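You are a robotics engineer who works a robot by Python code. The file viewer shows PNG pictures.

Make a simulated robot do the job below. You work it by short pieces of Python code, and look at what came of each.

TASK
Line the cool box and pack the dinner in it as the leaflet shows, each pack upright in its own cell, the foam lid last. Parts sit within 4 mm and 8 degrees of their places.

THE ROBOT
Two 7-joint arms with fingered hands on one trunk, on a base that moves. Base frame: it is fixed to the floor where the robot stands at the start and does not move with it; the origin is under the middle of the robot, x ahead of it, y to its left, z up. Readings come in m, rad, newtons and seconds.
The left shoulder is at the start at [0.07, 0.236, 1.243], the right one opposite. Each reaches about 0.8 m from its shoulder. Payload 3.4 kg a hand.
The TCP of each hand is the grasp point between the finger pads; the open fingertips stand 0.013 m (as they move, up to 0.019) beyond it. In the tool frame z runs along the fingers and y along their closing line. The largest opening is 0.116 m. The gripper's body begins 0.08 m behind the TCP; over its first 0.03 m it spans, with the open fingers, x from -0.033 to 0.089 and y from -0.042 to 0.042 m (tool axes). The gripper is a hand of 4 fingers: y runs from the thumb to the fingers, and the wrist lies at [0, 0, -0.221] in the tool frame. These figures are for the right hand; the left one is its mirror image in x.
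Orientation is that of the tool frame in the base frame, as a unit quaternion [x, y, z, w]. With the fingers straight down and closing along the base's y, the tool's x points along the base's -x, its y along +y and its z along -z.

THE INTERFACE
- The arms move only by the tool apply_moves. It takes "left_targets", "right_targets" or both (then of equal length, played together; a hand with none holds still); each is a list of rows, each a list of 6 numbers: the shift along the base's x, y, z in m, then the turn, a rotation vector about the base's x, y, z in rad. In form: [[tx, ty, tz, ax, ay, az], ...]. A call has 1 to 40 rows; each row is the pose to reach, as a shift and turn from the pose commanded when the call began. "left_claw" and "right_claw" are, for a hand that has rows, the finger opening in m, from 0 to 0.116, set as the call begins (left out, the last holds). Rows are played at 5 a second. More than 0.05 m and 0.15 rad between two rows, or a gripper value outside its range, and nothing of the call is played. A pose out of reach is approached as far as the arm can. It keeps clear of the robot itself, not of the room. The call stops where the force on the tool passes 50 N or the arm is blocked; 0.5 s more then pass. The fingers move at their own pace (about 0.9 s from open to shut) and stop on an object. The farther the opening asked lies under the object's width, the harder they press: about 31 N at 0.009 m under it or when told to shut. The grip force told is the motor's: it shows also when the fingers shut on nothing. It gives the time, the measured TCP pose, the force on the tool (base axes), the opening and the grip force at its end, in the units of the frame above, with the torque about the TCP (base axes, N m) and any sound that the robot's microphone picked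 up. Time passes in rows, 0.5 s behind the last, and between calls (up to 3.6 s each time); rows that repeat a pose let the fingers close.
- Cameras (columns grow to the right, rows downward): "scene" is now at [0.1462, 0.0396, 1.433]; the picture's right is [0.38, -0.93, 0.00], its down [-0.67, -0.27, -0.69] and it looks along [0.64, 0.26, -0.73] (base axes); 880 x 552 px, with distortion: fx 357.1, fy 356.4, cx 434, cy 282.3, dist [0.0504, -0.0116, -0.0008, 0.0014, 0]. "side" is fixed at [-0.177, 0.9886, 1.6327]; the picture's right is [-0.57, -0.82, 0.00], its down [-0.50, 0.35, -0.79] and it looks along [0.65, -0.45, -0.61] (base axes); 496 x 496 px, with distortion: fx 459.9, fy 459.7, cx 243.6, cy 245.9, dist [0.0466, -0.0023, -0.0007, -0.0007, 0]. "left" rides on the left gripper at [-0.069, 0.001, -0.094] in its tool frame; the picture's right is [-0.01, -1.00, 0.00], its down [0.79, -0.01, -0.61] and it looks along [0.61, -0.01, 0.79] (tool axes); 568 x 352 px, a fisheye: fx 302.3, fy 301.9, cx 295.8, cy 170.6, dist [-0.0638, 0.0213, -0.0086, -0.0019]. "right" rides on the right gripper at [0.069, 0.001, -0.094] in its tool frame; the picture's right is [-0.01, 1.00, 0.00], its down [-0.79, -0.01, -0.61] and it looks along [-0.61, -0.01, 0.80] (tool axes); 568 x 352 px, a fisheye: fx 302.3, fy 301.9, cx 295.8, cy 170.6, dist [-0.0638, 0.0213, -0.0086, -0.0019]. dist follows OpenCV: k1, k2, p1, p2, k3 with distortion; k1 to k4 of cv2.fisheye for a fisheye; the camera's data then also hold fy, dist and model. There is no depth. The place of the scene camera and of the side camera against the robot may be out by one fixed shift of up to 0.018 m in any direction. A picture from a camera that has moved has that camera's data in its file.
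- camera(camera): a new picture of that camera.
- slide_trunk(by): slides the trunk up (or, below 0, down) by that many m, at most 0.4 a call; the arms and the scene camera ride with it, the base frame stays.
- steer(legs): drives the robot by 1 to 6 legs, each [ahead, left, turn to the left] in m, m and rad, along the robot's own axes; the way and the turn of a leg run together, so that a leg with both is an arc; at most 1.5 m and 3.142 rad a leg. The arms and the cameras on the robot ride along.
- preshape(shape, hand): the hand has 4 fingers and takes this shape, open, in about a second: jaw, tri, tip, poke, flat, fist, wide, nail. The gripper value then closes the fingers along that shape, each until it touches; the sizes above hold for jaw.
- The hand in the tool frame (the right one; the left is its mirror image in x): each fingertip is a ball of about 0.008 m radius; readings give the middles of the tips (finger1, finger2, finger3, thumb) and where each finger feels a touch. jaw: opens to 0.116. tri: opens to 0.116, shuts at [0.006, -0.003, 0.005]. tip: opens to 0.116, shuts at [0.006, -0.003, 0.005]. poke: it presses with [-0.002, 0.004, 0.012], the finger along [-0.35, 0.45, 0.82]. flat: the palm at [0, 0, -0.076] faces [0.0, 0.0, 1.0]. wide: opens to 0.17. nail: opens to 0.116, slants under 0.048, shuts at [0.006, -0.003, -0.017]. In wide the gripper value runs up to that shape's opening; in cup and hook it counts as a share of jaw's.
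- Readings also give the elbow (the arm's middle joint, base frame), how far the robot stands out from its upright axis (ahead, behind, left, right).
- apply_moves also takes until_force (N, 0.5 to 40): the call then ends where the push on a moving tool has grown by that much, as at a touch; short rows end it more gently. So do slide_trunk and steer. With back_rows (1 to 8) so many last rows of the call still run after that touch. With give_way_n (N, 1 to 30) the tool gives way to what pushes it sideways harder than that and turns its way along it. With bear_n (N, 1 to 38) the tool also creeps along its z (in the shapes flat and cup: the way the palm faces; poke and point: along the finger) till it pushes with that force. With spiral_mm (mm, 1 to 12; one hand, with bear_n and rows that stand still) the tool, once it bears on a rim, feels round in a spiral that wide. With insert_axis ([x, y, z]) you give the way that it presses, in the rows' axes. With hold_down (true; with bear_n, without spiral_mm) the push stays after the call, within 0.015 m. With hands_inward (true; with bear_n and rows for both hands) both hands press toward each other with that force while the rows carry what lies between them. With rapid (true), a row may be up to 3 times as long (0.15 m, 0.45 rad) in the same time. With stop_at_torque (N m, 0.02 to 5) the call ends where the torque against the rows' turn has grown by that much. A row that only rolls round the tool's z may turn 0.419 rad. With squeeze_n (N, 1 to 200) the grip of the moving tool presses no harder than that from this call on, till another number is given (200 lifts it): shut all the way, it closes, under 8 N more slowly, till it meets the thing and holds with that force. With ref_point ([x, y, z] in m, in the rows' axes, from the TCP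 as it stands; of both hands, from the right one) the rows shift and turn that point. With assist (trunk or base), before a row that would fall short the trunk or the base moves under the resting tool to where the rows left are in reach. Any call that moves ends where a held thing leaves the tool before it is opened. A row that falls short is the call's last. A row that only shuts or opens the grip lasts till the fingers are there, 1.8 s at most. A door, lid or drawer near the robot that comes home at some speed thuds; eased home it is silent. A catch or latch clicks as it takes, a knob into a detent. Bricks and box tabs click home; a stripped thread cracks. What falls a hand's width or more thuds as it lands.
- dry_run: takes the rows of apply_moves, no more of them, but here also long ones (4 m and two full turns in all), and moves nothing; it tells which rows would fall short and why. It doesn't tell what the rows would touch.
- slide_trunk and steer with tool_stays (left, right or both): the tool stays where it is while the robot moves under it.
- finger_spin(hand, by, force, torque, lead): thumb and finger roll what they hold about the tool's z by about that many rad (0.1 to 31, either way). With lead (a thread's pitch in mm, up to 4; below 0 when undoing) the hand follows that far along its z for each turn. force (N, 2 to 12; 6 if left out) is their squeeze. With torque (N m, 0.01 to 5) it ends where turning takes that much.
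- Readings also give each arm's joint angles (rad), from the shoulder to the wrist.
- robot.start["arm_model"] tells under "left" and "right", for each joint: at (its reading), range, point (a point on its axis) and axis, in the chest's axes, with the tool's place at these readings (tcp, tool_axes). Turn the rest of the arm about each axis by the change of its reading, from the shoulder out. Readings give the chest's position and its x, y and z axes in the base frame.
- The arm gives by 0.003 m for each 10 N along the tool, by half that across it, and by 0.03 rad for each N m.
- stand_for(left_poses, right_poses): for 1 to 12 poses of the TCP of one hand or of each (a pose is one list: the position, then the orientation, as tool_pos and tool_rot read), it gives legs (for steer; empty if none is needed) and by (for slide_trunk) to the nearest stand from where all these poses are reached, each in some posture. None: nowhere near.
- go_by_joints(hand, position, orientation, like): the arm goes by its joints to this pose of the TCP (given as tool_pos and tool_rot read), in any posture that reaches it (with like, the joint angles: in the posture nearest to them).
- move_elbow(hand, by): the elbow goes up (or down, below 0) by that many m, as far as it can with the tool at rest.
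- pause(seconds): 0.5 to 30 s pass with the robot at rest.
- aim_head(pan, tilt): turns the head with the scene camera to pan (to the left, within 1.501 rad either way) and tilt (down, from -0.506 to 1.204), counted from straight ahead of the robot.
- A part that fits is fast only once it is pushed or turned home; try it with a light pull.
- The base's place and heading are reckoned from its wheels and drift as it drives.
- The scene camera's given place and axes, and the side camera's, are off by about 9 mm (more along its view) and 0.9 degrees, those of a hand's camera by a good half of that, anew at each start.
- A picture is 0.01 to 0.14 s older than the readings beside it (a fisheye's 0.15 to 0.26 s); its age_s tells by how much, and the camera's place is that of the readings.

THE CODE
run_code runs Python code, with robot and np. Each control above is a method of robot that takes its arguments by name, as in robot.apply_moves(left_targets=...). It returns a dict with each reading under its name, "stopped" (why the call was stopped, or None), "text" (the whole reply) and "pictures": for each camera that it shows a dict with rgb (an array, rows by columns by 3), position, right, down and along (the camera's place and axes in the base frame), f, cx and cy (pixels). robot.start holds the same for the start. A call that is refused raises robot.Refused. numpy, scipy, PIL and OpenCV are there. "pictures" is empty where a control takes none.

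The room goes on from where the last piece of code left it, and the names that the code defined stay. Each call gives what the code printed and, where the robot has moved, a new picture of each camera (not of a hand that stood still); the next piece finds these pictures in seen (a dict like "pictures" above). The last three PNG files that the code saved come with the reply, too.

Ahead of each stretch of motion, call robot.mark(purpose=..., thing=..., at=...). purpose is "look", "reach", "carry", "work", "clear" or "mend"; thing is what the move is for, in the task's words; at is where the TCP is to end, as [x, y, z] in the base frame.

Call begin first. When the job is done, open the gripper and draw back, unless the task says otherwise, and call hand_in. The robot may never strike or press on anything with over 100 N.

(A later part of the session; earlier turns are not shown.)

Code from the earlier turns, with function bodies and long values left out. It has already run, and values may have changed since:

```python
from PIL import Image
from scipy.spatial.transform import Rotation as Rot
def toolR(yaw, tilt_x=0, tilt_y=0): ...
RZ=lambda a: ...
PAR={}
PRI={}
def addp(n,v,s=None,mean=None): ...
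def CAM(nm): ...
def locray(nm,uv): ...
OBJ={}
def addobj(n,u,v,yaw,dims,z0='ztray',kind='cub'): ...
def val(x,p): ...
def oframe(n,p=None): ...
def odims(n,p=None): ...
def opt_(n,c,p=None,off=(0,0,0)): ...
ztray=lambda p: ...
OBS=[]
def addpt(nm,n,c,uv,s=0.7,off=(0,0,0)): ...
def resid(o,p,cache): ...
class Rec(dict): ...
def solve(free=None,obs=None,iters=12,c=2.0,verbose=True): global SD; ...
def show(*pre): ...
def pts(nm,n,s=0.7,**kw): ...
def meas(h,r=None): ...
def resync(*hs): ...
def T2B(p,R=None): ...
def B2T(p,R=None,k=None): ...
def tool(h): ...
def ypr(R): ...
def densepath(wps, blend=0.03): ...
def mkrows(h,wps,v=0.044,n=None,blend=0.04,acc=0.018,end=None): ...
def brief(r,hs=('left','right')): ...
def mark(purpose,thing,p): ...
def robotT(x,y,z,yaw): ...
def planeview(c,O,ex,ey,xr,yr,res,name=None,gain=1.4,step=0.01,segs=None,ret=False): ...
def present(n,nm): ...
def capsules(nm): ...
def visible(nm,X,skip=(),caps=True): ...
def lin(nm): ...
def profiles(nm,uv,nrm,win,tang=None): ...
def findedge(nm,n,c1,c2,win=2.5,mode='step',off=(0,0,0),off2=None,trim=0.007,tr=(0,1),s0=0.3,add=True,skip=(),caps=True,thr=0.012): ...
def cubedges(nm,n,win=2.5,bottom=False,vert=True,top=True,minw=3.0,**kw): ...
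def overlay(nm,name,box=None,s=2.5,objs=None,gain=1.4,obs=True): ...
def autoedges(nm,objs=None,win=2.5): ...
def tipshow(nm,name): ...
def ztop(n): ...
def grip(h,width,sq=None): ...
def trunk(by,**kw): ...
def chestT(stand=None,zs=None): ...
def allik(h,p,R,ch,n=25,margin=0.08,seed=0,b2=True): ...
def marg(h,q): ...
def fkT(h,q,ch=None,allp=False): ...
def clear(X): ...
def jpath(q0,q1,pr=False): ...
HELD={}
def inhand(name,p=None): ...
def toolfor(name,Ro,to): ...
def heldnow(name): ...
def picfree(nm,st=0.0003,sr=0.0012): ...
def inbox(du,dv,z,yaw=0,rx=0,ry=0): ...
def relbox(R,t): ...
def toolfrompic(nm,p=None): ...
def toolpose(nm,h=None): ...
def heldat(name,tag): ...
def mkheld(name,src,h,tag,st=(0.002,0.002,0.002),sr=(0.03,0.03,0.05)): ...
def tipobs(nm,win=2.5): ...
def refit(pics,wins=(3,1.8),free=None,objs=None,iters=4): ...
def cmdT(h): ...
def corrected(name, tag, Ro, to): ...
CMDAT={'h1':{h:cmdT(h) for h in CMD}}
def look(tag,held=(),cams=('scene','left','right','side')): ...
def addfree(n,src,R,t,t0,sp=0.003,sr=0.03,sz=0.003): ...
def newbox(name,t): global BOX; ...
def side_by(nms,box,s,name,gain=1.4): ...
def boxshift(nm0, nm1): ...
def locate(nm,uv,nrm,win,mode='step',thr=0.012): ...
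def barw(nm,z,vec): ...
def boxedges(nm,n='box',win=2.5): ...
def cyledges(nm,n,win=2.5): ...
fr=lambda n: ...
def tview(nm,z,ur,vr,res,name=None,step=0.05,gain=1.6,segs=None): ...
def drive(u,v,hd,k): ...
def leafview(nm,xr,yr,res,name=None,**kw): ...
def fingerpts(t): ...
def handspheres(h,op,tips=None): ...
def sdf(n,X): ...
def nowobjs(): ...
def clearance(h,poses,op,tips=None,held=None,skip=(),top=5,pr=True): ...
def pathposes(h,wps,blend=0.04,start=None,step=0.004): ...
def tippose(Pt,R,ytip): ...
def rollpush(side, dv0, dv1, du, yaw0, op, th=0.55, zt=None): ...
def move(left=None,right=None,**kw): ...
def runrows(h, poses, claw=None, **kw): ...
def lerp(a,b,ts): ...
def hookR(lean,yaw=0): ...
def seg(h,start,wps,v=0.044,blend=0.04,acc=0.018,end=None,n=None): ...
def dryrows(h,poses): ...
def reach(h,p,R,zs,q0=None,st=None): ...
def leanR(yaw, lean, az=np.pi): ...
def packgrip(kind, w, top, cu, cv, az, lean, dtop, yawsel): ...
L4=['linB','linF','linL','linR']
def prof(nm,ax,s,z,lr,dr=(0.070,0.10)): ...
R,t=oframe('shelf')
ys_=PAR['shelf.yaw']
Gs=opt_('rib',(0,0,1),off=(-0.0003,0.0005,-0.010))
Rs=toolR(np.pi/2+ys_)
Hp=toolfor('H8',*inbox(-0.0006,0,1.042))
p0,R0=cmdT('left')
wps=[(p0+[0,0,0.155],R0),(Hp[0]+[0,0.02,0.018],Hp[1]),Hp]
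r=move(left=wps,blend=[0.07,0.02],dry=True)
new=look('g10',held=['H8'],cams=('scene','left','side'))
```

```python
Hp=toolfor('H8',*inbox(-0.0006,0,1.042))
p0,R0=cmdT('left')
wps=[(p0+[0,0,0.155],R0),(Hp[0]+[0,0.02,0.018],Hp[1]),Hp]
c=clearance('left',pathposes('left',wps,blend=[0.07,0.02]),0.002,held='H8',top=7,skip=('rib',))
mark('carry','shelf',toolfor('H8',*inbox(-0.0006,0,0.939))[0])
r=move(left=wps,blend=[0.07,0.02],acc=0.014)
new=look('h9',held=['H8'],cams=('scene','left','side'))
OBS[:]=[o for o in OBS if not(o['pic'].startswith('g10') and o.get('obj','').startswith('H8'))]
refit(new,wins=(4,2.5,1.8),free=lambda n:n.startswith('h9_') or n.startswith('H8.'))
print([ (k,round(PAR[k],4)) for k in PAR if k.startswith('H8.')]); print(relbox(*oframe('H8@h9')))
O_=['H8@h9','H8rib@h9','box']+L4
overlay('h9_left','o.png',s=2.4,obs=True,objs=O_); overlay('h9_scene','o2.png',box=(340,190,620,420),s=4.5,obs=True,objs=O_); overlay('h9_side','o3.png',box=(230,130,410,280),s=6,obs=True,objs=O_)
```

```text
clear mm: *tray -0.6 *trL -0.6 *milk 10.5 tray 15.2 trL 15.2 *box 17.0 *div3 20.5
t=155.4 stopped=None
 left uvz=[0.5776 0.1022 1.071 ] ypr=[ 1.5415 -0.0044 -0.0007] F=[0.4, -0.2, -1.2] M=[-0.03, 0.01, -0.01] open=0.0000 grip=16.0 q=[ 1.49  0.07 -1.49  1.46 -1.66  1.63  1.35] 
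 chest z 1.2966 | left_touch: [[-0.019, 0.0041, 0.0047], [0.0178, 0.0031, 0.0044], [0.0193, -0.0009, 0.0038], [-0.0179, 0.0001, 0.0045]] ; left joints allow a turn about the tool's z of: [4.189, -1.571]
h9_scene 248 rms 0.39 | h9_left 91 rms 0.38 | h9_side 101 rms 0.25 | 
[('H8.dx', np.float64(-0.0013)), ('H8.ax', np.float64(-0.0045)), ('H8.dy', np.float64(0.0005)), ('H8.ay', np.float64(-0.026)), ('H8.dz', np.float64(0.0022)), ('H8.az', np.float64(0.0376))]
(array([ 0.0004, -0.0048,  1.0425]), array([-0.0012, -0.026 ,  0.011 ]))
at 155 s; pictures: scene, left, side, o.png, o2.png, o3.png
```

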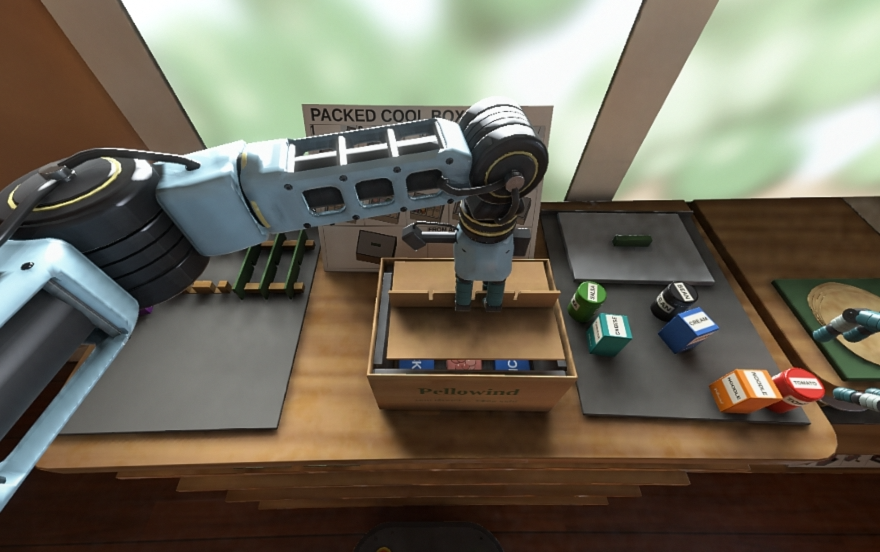

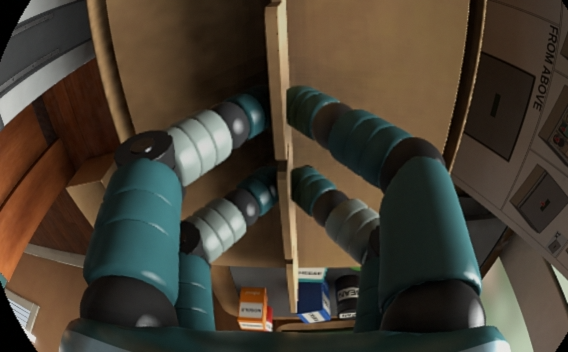

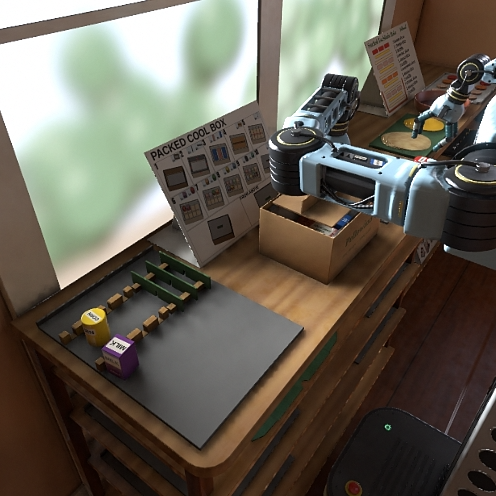

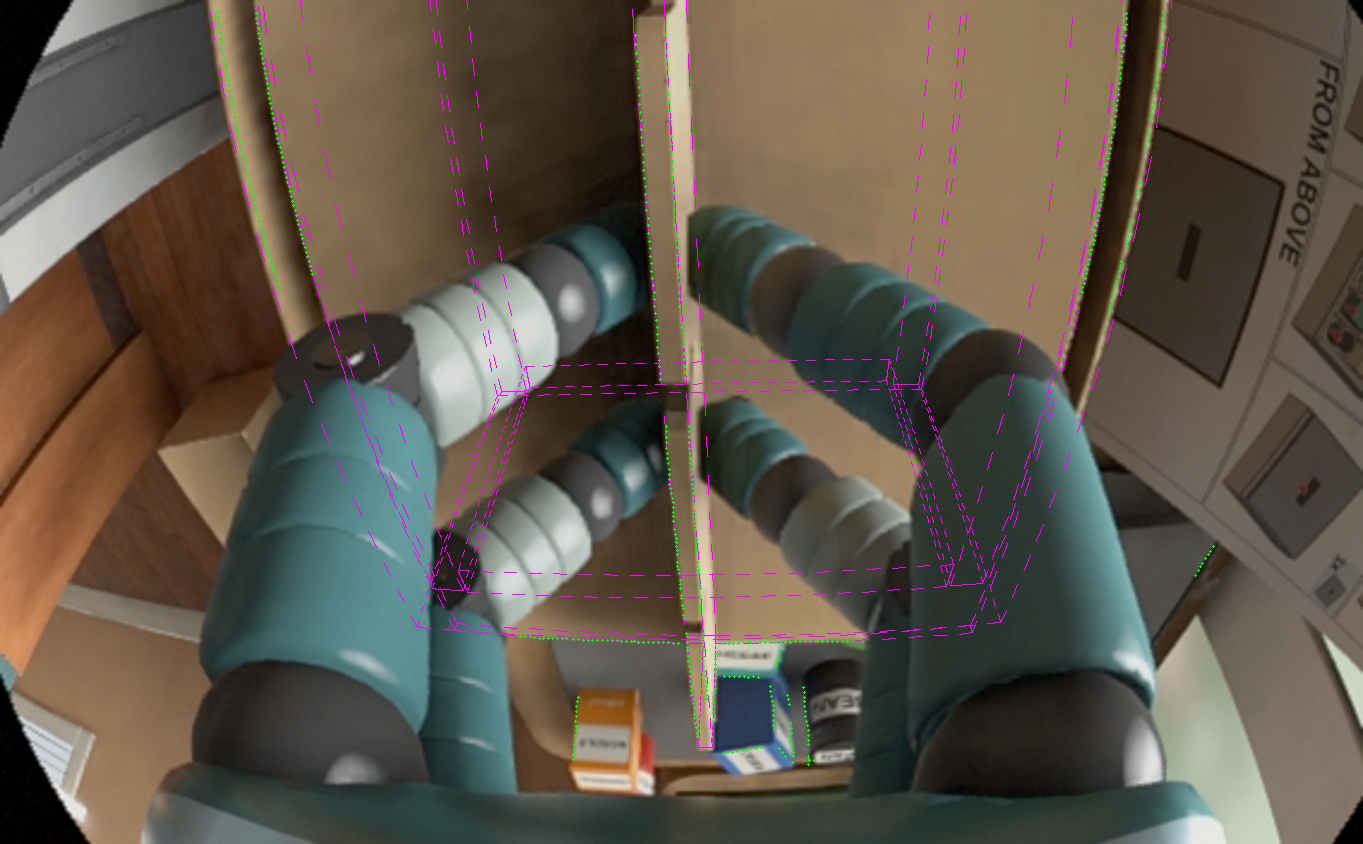

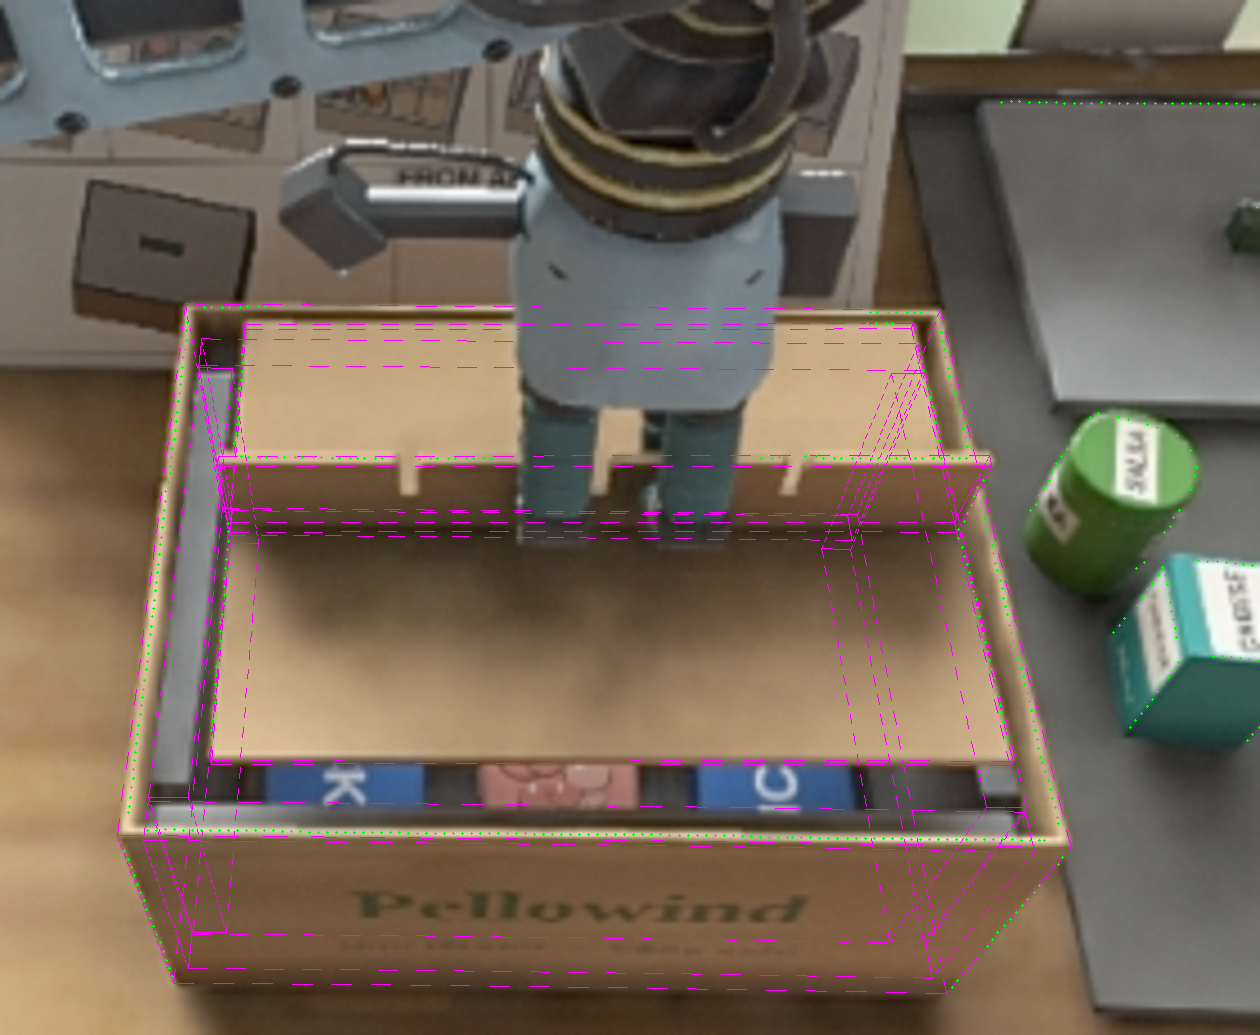

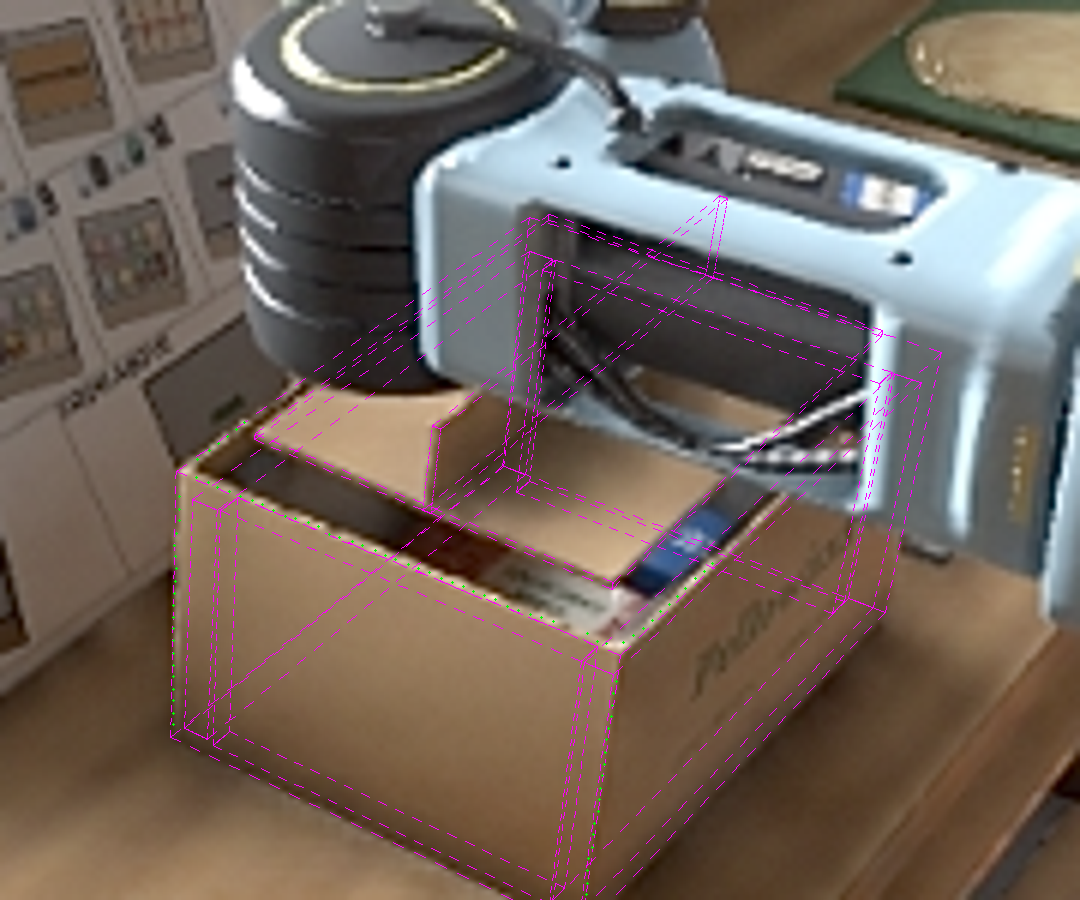

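```python
print(CMDAT['h9']['left'][0],toolfrompic('h9_left')[0])
U=corrected('H8','h9',*inbox(-0.0006,0,1.026))
mark('carry','shelf',U[0]-[0,0,0.087])
r=move(left=[U],v=0.01,acc=0.006)
new=look('h10',held=['H8'],cams=('scene','left','side'))
refit(new,wins=(3,1.8),free=lambda n:n.startswith('h10_') or n.startswith('H8.'))
print([ (k,round(PAR[k],4)) for k in PAR if k.startswith('H8.')]); print(relbox(*oframe('H8@h10')))
O_=['H8@h10','H8rib@h10']
overlay('h10_left','o.png',s=2.4,obs=True,objs=O_,gain=1.8); overlay('h10_scene','o2.png',box=(355,240,595,400),s=5.8,obs=True,objs=O_)
```

```text
[0.5759 0.1053 1.07  ] [0.5762 0.1015 1.07  ]
t=156.4 stopped=None
 left uvz=[0.5754 0.1074 1.055 ] ypr=[ 1.5243 -0.0339  0.003 ] F=[0.5, -0.1, -0.7] M=[0.0, 0.03, -0.03] open=0.0000 grip=16.0 q=[ 1.46  0.08 -1.51  1.45 -1.65  1.62  1.31] 
 chest z 1.2966 | left_touch: [[-0.0184, 0.0039, 0.0049], [0.0187, 0.0032, 0.0051], [0.019, -0.0004, 0.0042], [-0.0191, -0.0009, 0.0053]] ; left joints allow a turn about the tool's z of: [4.189, -1.745]
h10_scene 247 rms 0.39 | h10_left 84 rms 0.41 | h10_side 102 rms 0.26 | 
[('H8.dx', np.float64(-0.0012)), ('H8.ax', np.float64(-0.0077)), ('H8.dy', np.float64(0.0005)), ('H8.ay', np.float64(-0.023)), ('H8.dz', np.float64(0.0021)), ('H8.az', np.float64(0.0343))]
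(array([-0.    ,  0.0005,  1.0265]), array([-0.0069,  0.0053, -0.0068]))
at 156 s; pictures: scene, left, side, o.png, o2.png
```

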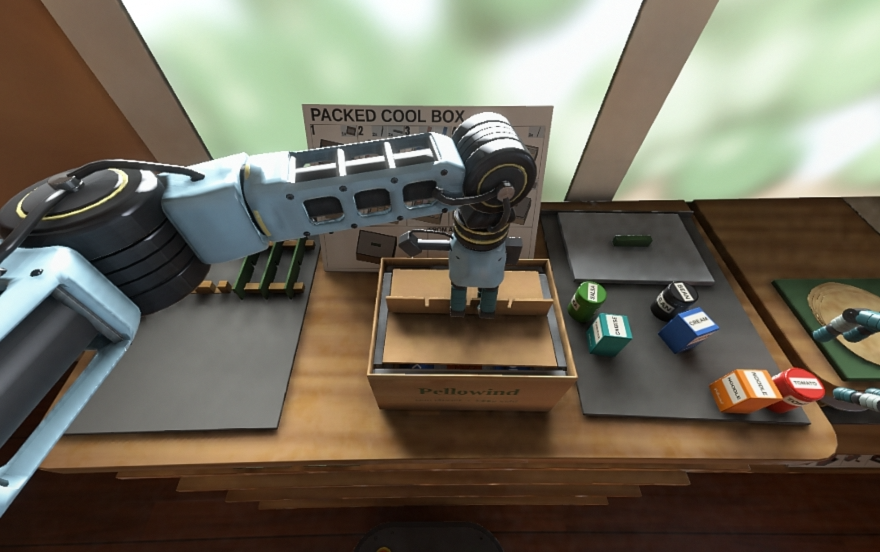

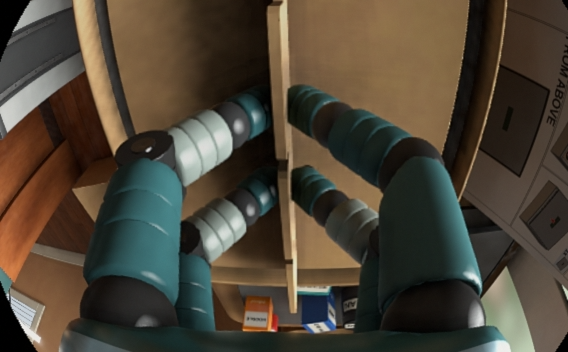

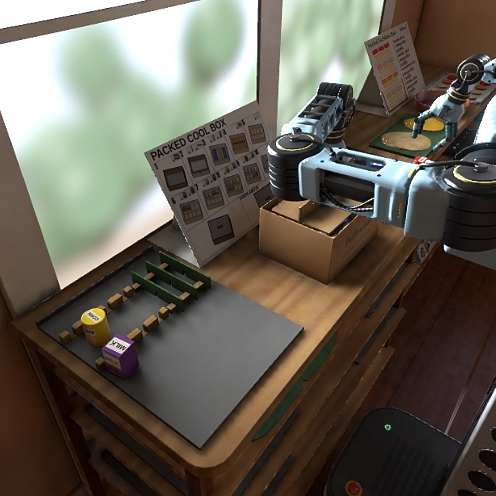

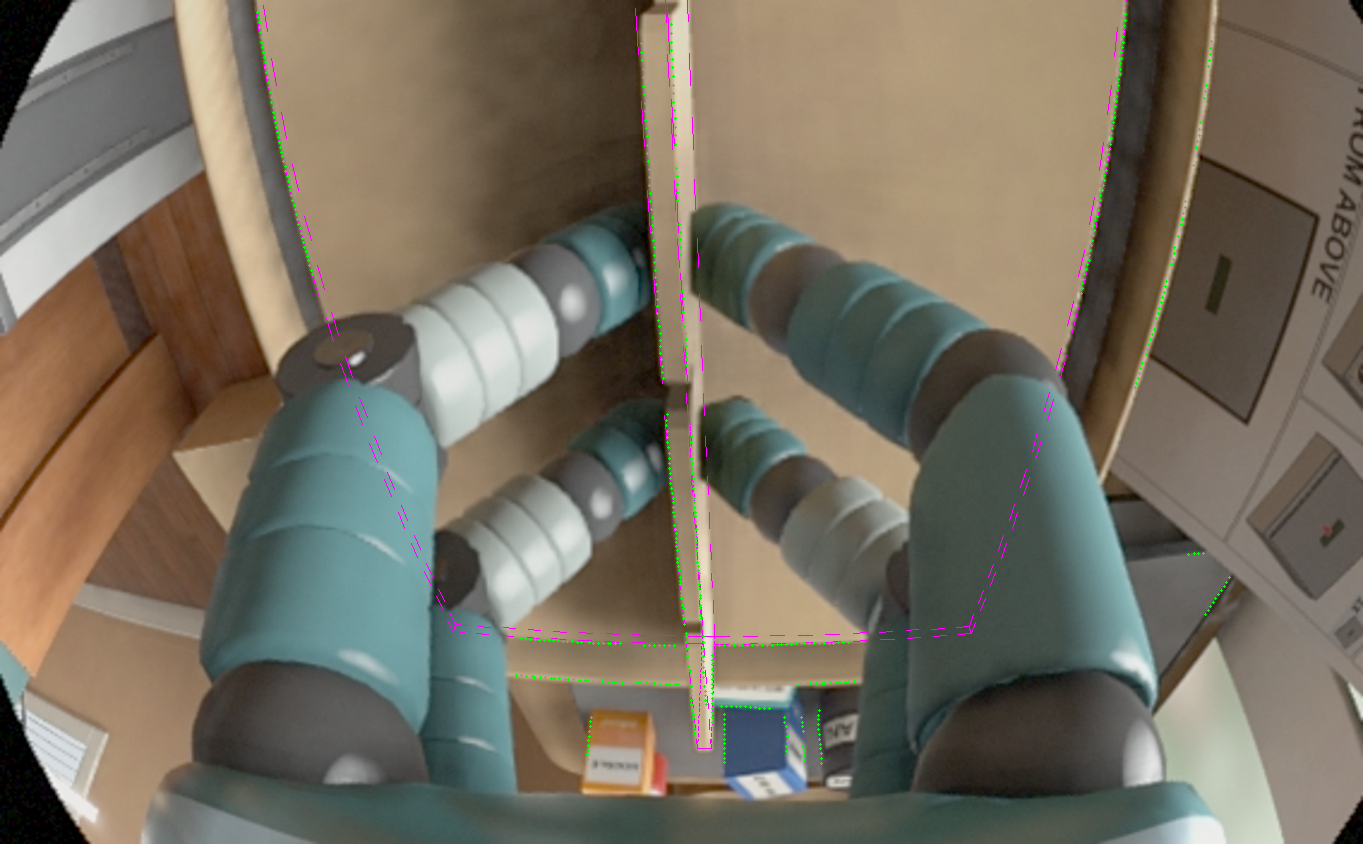

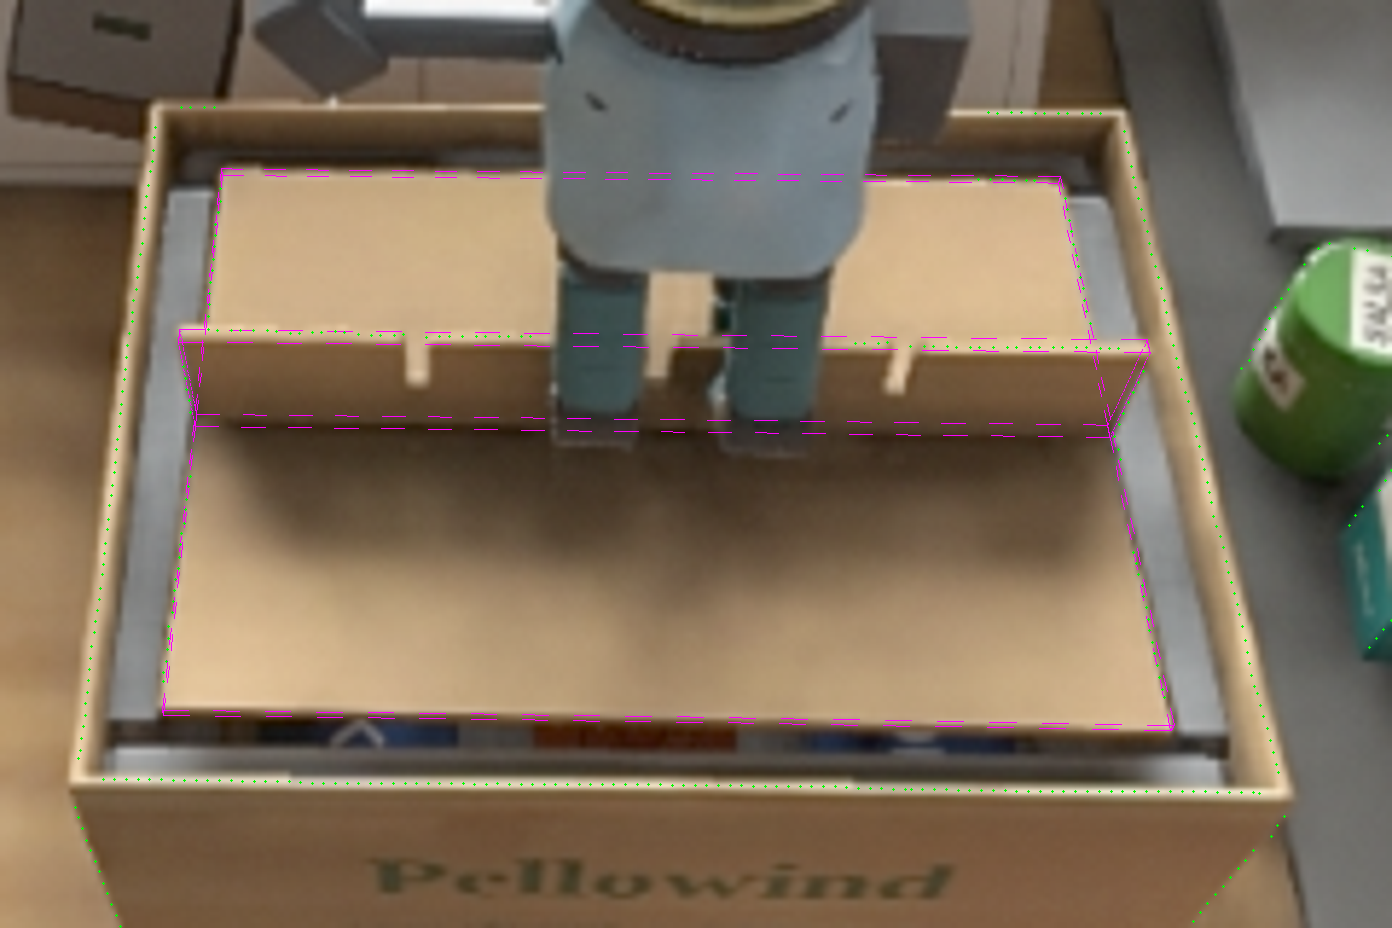

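```python
U=corrected('H8','h10',*inbox(-0.0005,0,1.023,yaw=-0.002,rx=-0.003,ry=0.002)); D=(U[0]-[0,0,1.023-0.935],U[1])
r=move(left=[U,D],v=0.012,acc=0.006,blend=0.001,until_force=2.5)
new=look('d9',held=['H8'],cams=('scene','left','side'))
refit(new,wins=(3,1.8),free=lambda n:n.startswith('d9_') or n.startswith('H8.'))
print([ (k,round(PAR[k],4)) for k in PAR if k.startswith('H8.')]); print(relbox(*oframe('H8@d9')))
O_=['H8@d9','H8rib@d9']
overlay('d9_left','o.png',s=2.4,obs=True,objs=O_,gain=1.8); overlay('d9_scene','o2.png',box=(355,240,595,400),s=5.8,obs=True,objs=O_)
```

```text
t=160.8 stopped=stopped in row 10 (left hand): the force on the tool changed by as much as was asked; the commanded pose now lies on the row's line, as far along as the tool got
 left uvz=[0.5759 0.1079 0.9689] ypr=[ 1.5327 -0.0307  0.0052] F=[0.7, 0.0, 0.3] M=[0.04, 0.0, -0.01] open=0.0000 grip=16.0 q=[ 1.34  0.06 -1.62  1.38 -1.76  1.47  1.29] 
 chest z 1.2965 | left_touch: [[-0.0194, 0.0035, 0.005], [0.0175, 0.0037, 0.0034], [0.0198, -0.0009, 0.0038], [-0.0191, -0.0003, 0.0053]] ; left joints allow a turn about the tool's z of: [4.189, -1.745] ; stopped in row 10 (left hand): the force on the tool changed by as much as was asked; the commanded pose now lies on the row's line, as far along as the tool got
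d9_scene 233 rms 0.38 | d9_left 36 rms 0.39 | d9_side 93 rms 0.26 | 
[('H8.dx', np.float64(-0.0012)), ('H8.ax', np.float64(-0.009)), ('H8.dy', np.float64(0.0006)), ('H8.ay', np.float64(-0.0227)), ('H8.dz', np.float64(0.0021)), ('H8.az', np.float64(0.0323))]
(array([-0.0002,  0.0004,  0.9414]), array([-0.0012,  0.004 , -0.0025]))
at 161 s; pictures: scene, left, side, o.png, o2.png
```

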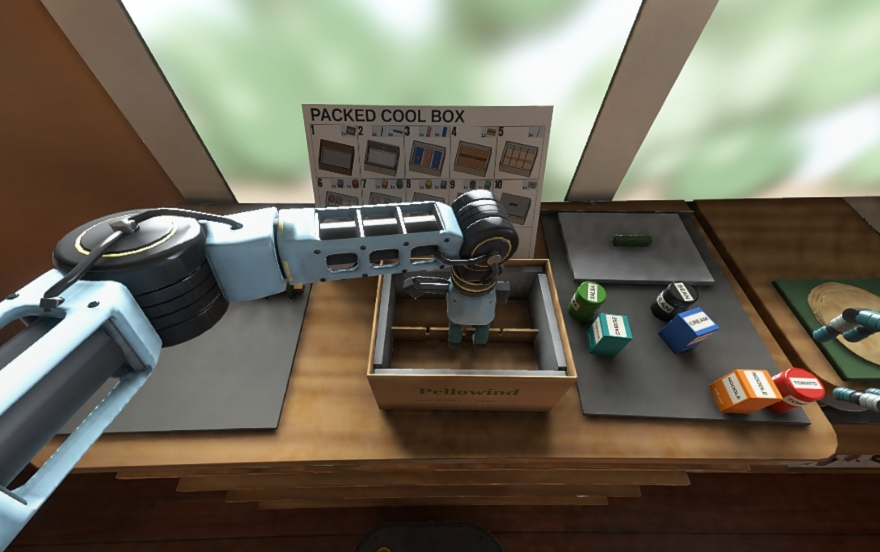

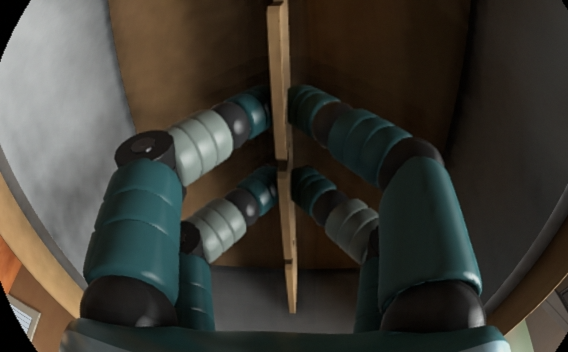

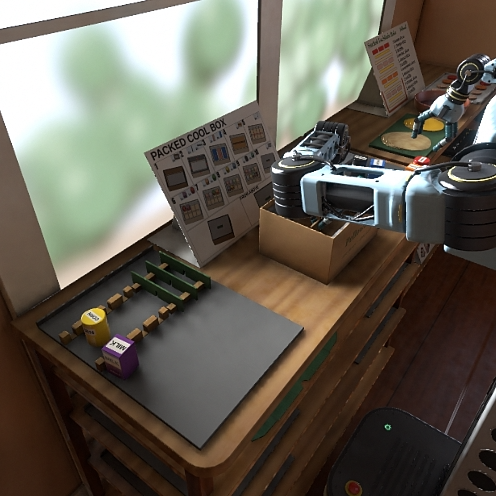

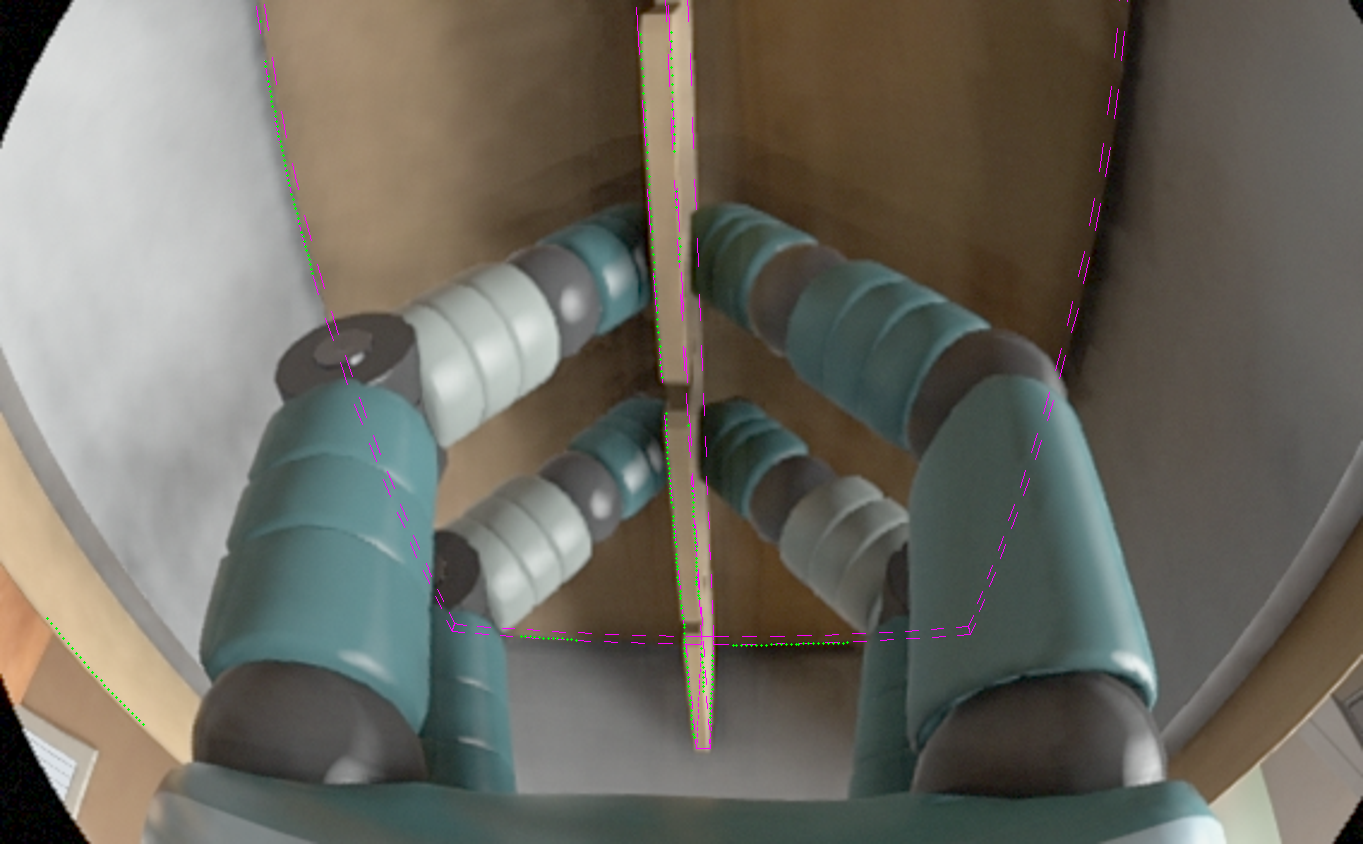

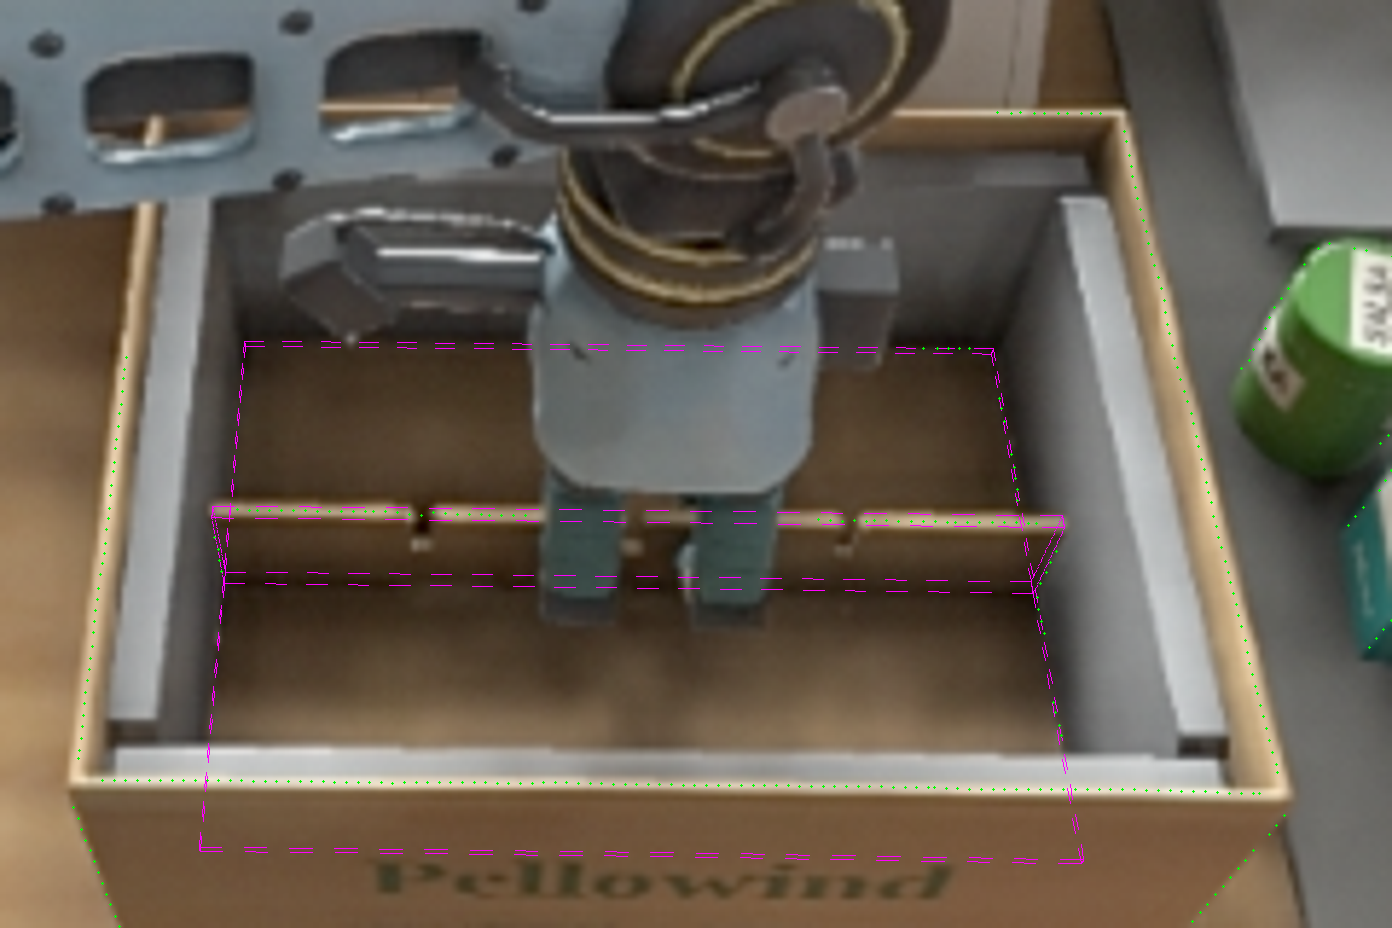

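```python
ims=[]
for nm,ob in(('h10_scene','H8@h10'),('h9_scene','H8@h9'),('c8_scene','shelf')):
    R,t=oframe(ob); ims.append(planeview(CAM(nm),t-R[:,0]*0.002,-R[:,1],-R[:,2],(-0.12,0.12),(-0.046,0.002),0.000175,gain=1.6,step=0.01))
for nm,ob in(('a8_left','shelf'),('c8_left','shelf'),('h9_left','H8@h9')):
    R,t=oframe(ob); ims.append(planeview(CAM(nm),t+R[:,2]*odims('rib')[2],-R[:,1],-R[:,0],(-0.12,0.12),(-0.012,0.012),0.000175,gain=1.4,step=0.01))
def stack(ims,name):
    W=max(i.width for i in ims); H=sum(i.height+4 for i in ims); o=Image.new('RGB',(W,H)); y=0
    for i in ims: o.paste(i,(0,y)); y+=i.height+4
    o.save(name)
stack(ims,'o.png')
ims=[]
for nm,ob in(('a8_left','div1'),('c8_left','div1'),('c8_left','div2'),('h8_right','div3'),('a8_side','div1')):
    R,t=oframe(ob); c=CAM(nm); s=np.sign((c['position']-t)@R[:,1]); ims.append(planeview(c,t+R[:,1]*0.002*s,R[:,0],-R[:,2],(-0.09,0.09),(-0.042,0.004),0.0002,gain=2.2,step=0.01))
stack(ims,'o2.png')
```

```text
at 161 s; pictures: o.png, o2.png
```

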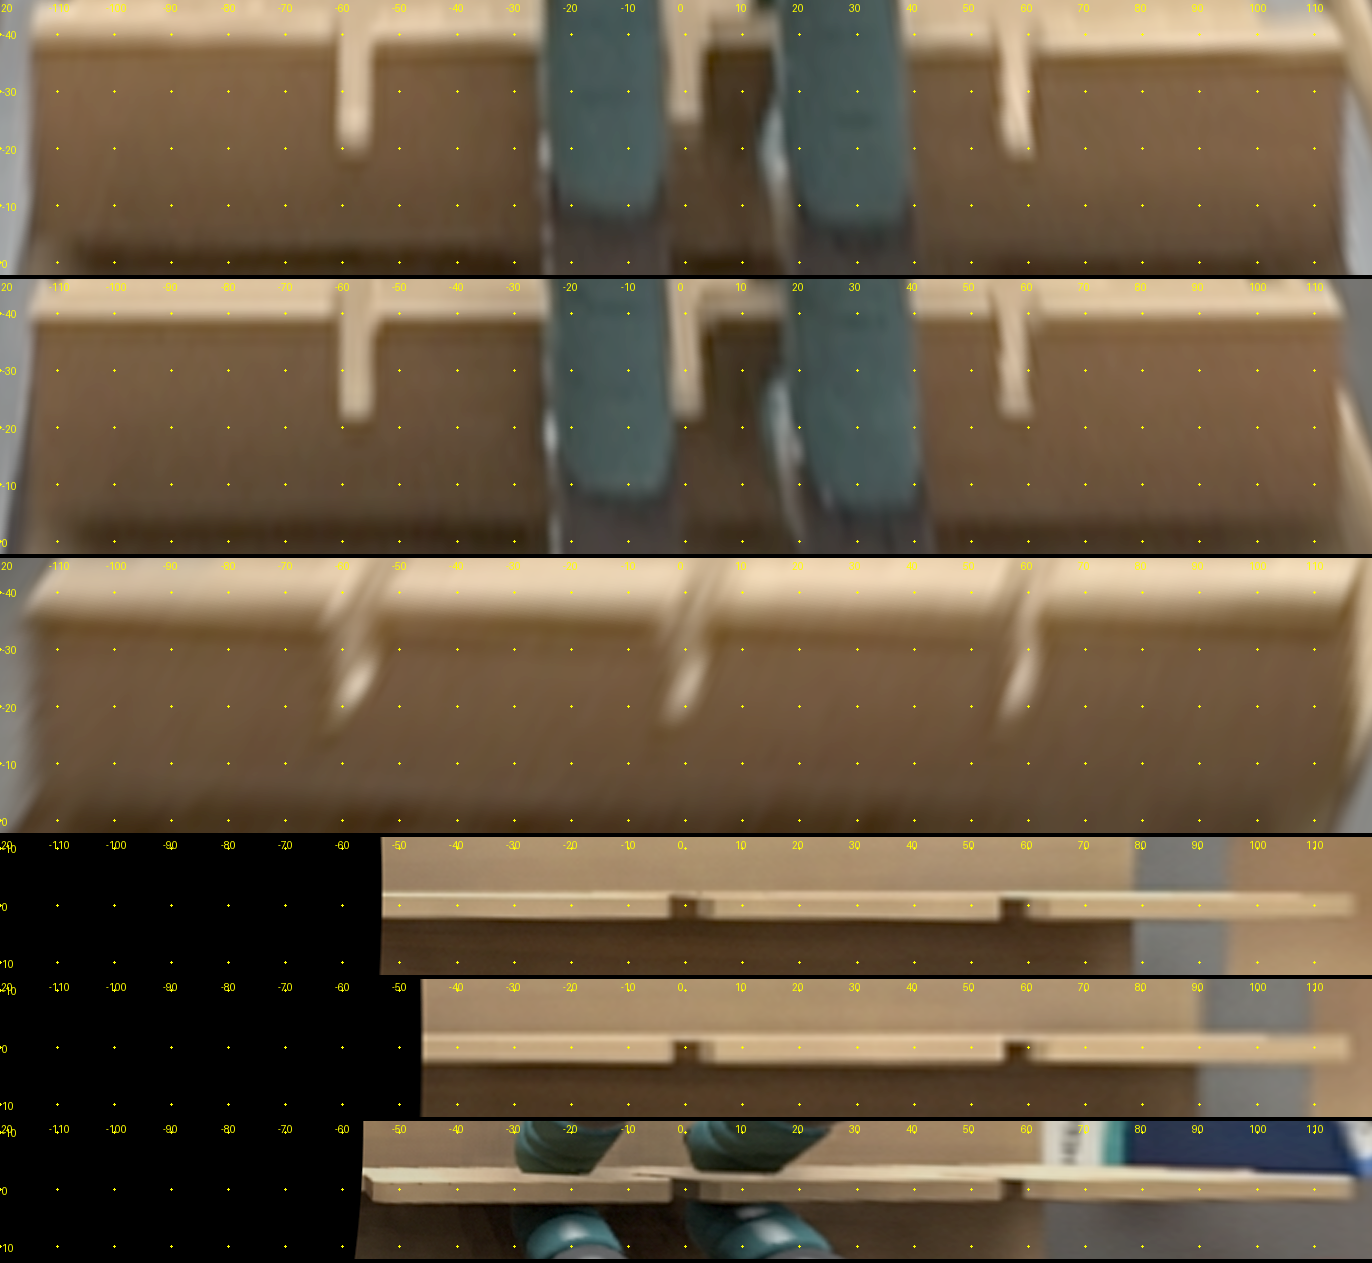

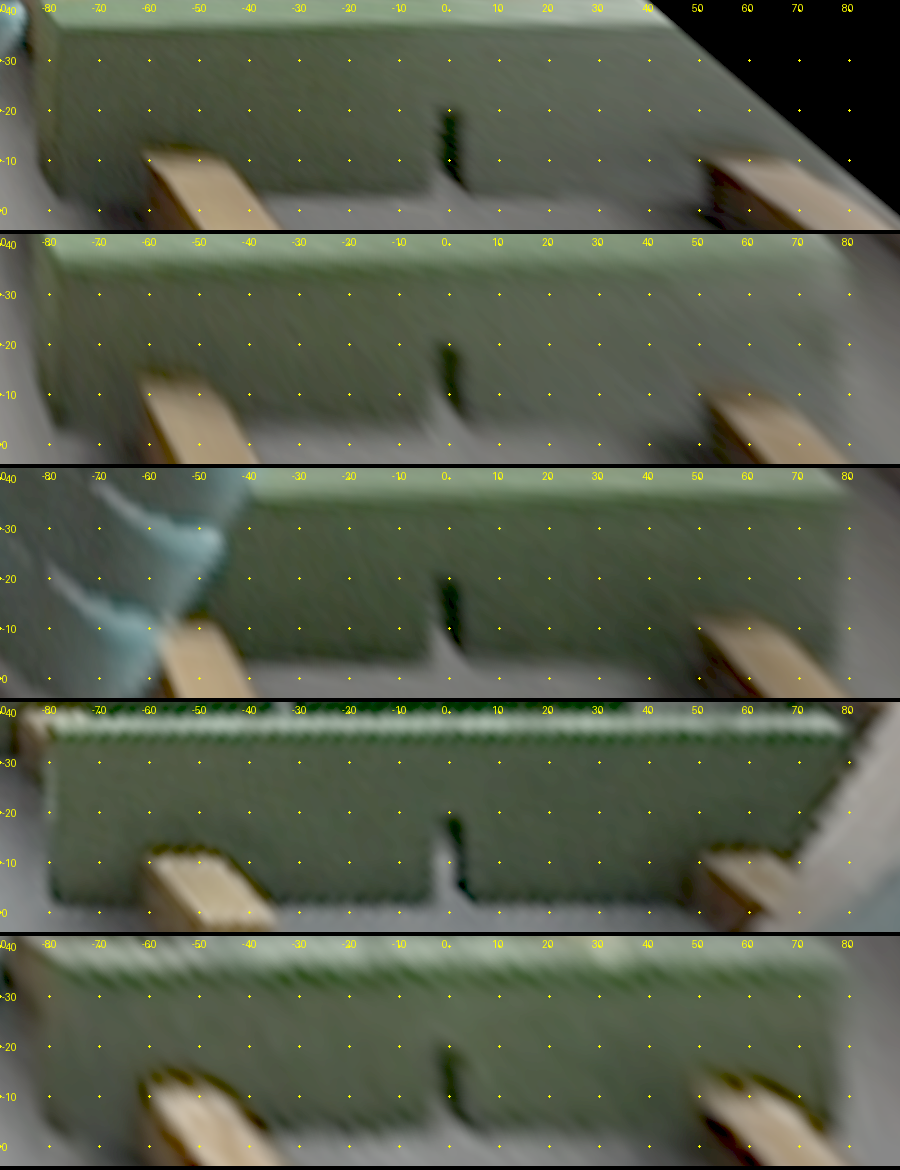

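```python
print(OBJ['div1'],OBJ['rib'],OBJ['leaf'])
for c in((0,1,0),(0,1,1),(0,-1,0),(1,1,0),(-1,1,0)): print(c,np.round(opt_('leaf',c),4))
for n in('div3','div2','div1'):
  for lean in(0,0.1,0.2):
    for sh in(0,-0.004):
        yw=PAR[n+'.yaw']; R=leanR(yw,lean,np.pi+yw); G=opt_(n,(0,0,1),off=(sh,0,-0.0105))-R.apply([0,0,0.005])
        print(n,lean,sh,end=''); clearance('left',[(G+[0,0,z],R) for z in np.arange(0,0.06,0.004)],0.016,top=3,skip=(n,))
```

```text
{'dims': ('div.L', 'div.t', 'div.H'), 'z0': <function <lambda> at 0x7f77c7f00fe0>, 'kind': 'cub'} {'dims': ('rib.t', 'sh.L', <function <lambda> at 0x7f77c7f01120>), 'frame': <function <lambda> at 0x7f77c7f011c0>, 'kind': 'cub', 'parent': 'shelf', 't1': 150.6} {'dims': (0.0, 'lf.L', 'lf.H'), 'z0': <function <lambda> at 0x7f77c7f01260>, 'kind': 'cub'}
(0, 1, 0) [0.7494 0.3807 0.9023]
(0, 1, 1) [0.8962 0.3807 1.1649]
(0, -1, 0) [ 0.7494 -0.0382  0.9023]
(1, 1, 0) [0.7494 0.3807 0.9023]
(-1, 1, 0) [0.7494 0.3807 0.9023]
div3 0 0  clear mm: leaf 4.0 div2 6.4 tray 18.9
div3 0 -0.004  clear mm: div2 6.4 leaf 7.1 tray 18.9
div3 0.1 0  clear mm: div2 5.3 leaf 7.7 tray 17.0
div3 0.1 -0.004  clear mm: div2 5.3 leaf 10.7 tray 17.0
div3 0.2 0  clear mm: div2 3.9 leaf 10.6 tray 15.2
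div3 0.2 -0.004  clear mm: div2 3.9 leaf 13.3 tray 15.2
div2 0 0  clear mm: div1 6.3 div3 6.4 tray 18.9
div2 0 -0.004  clear mm: div1 6.3 div3 6.4 tray 18.9
div2 0.1 0  clear mm: div1 5.1 div3 5.3 tray 17.0
div2 0.1 -0.004  clear mm: div1 5.1 div3 5.3 tray 17.0
div2 0.2 0  clear mm: div1 3.8 div3 3.9 tray 15.2
div2 0.2 -0.004  clear mm: div1 3.8 div3 3.9 tray 15.2
div1 0 0  clear mm: div2 6.3 tray 18.9 trL 18.9
div1 0 -0.004  clear mm: div2 6.3 tray 18.9 trL 18.9
div1 0.1 0  clear mm: div2 5.1 tray 17.0 trL 17.0
div1 0.1 -0.004  clear mm: div2 5.1 tray 17.0 trL 17.0
div1 0.2 0  clear mm: div2 3.8 tray 15.2 trL 15.2
div1 0.2 -0.004  clear mm: div2 3.8 tray 15.2 trL 15.2
at 161 s; pictures: none, as the robot has not moved
```

```python
addp('div.z0',0.9107,0.001); PAR['div.H']-=0.0031; PRI['div.H']=(PAR['div.H'],0.001)
for n in('div1','div2','div3'): OBJ[n]['z0']='div.z0'
R_,t_=oframe('H8@d9'); t_=t_-[0,0,0.0008]
def divgrip(n,lean=0.08,sh=-0.002):
    yw=PAR[n+'.yaw']; R=leanR(yw,lean,np.pi+yw); return opt_(n,(0,0,1),off=(sh,0,-0.0105))-R.apply([0,0,0.005]),R
Gd,Rd=divgrip('div3')
p0,R0=cmdT('left')
wps=[(p0+[0,0,0.105],R0),(np.array([0.63,0.33,1.08]),leanR(0.65,0.05)),(Gd+[-0.015,0.004,0.085],Rd),(Gd+[0,0,0.04],Rd)]
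bl=[0.04,0.08,0.04]
c=clearance('left',pathposes('left',wps,blend=bl),0.016)
r=move(left=wps,blend=bl,dry=True)
if 'every row is in reach' in r['text'] and min(c.values())>0.005:
    mark('clear','shelf',wps[0][0])
    r=move(left=wps,blend=bl,lclaw=0.016,acc=0.012)
    addfree('shelfB','shelf',RZ(Rot.from_matrix(R_).as_euler('xyz')[2]),t_,r['clock']-0.1,sp=0.002,sz=0.001); PRI['shelfB.rx']=(0,0.004); PRI['shelfB.ry']=(0,0.004)
    o=dict(OBJ['rib']); o.pop('t1'); o.update(frame=lambda p:oframe('shelfB',p),parent='shelfB',t0=r['clock']-0.1); OBJ['ribB']=o
    new=look('a9',cams=('scene','left','side'))
    refit(new,free=lambda n:n.startswith('a9_') or n.split('.')[0] in('shelfB','div1','div2','div3'))
    print(relbox(*oframe('shelfB')))
    for n in('div1','div2','div3'): R,t=oframe(n); print(n,np.round(t,4),round(PAR[n+'.yaw'],4))
    print(cmdT('left')[0],toolfrompic('a9_left')[0])
    overlay('a9_left','o.png',s=2.4,obs=True,gain=1.8); overlay('a9_scene','o2.png',box=(355,240,595,400),s=5.8,obs=True,objs=['shelfB','ribB'])
```

```text
clear mm: chickB 16.3 div3 23.4 leaf 24.7 linB 27.9 linF 30.2
17 rows: every row is in reach
left fingertips at the last pose, as now bent (base frame): [[0.61, 0.64, 0.977], [0.574, 0.627, 0.976], [0.579, 0.613, 0.976], [0.614, 0.626, 0.977]]
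t=164.8 stopped=None
 left uvz=[0.7517 0.4292 0.9813] ypr=[0.0222 0.0698 0.0085] F=[0.7, -0.1, -0.4] M=[0.01, 0.01, -0.02] open=0.0153 grip=0.1 q=[ 1.37  0.59 -1.53  1.05 -1.72  1.37 -1.09] 
 chest z 1.2964 | left joints allow a turn about the tool's z of: [1.92, -4.014]
a9_scene 310 rms 0.36 | a9_left 62 rms 0.65 | a9_side 115 rms 0.41 | 
(array([-0.0008,  0.0008,  0.9412]), array([ 0.0007,  0.0004, -0.0096]))
div1 [0.7512 0.5198 0.9107] 0.0224
div2 [0.7521 0.4747 0.9107] 0.0225
div3 [0.7527 0.4296 0.9107] 0.023
[0.7505 0.4295 0.9795] [0.7519 0.4291 0.9816]
at 165 s; pictures: scene, left, side, o.png, o2.png
```

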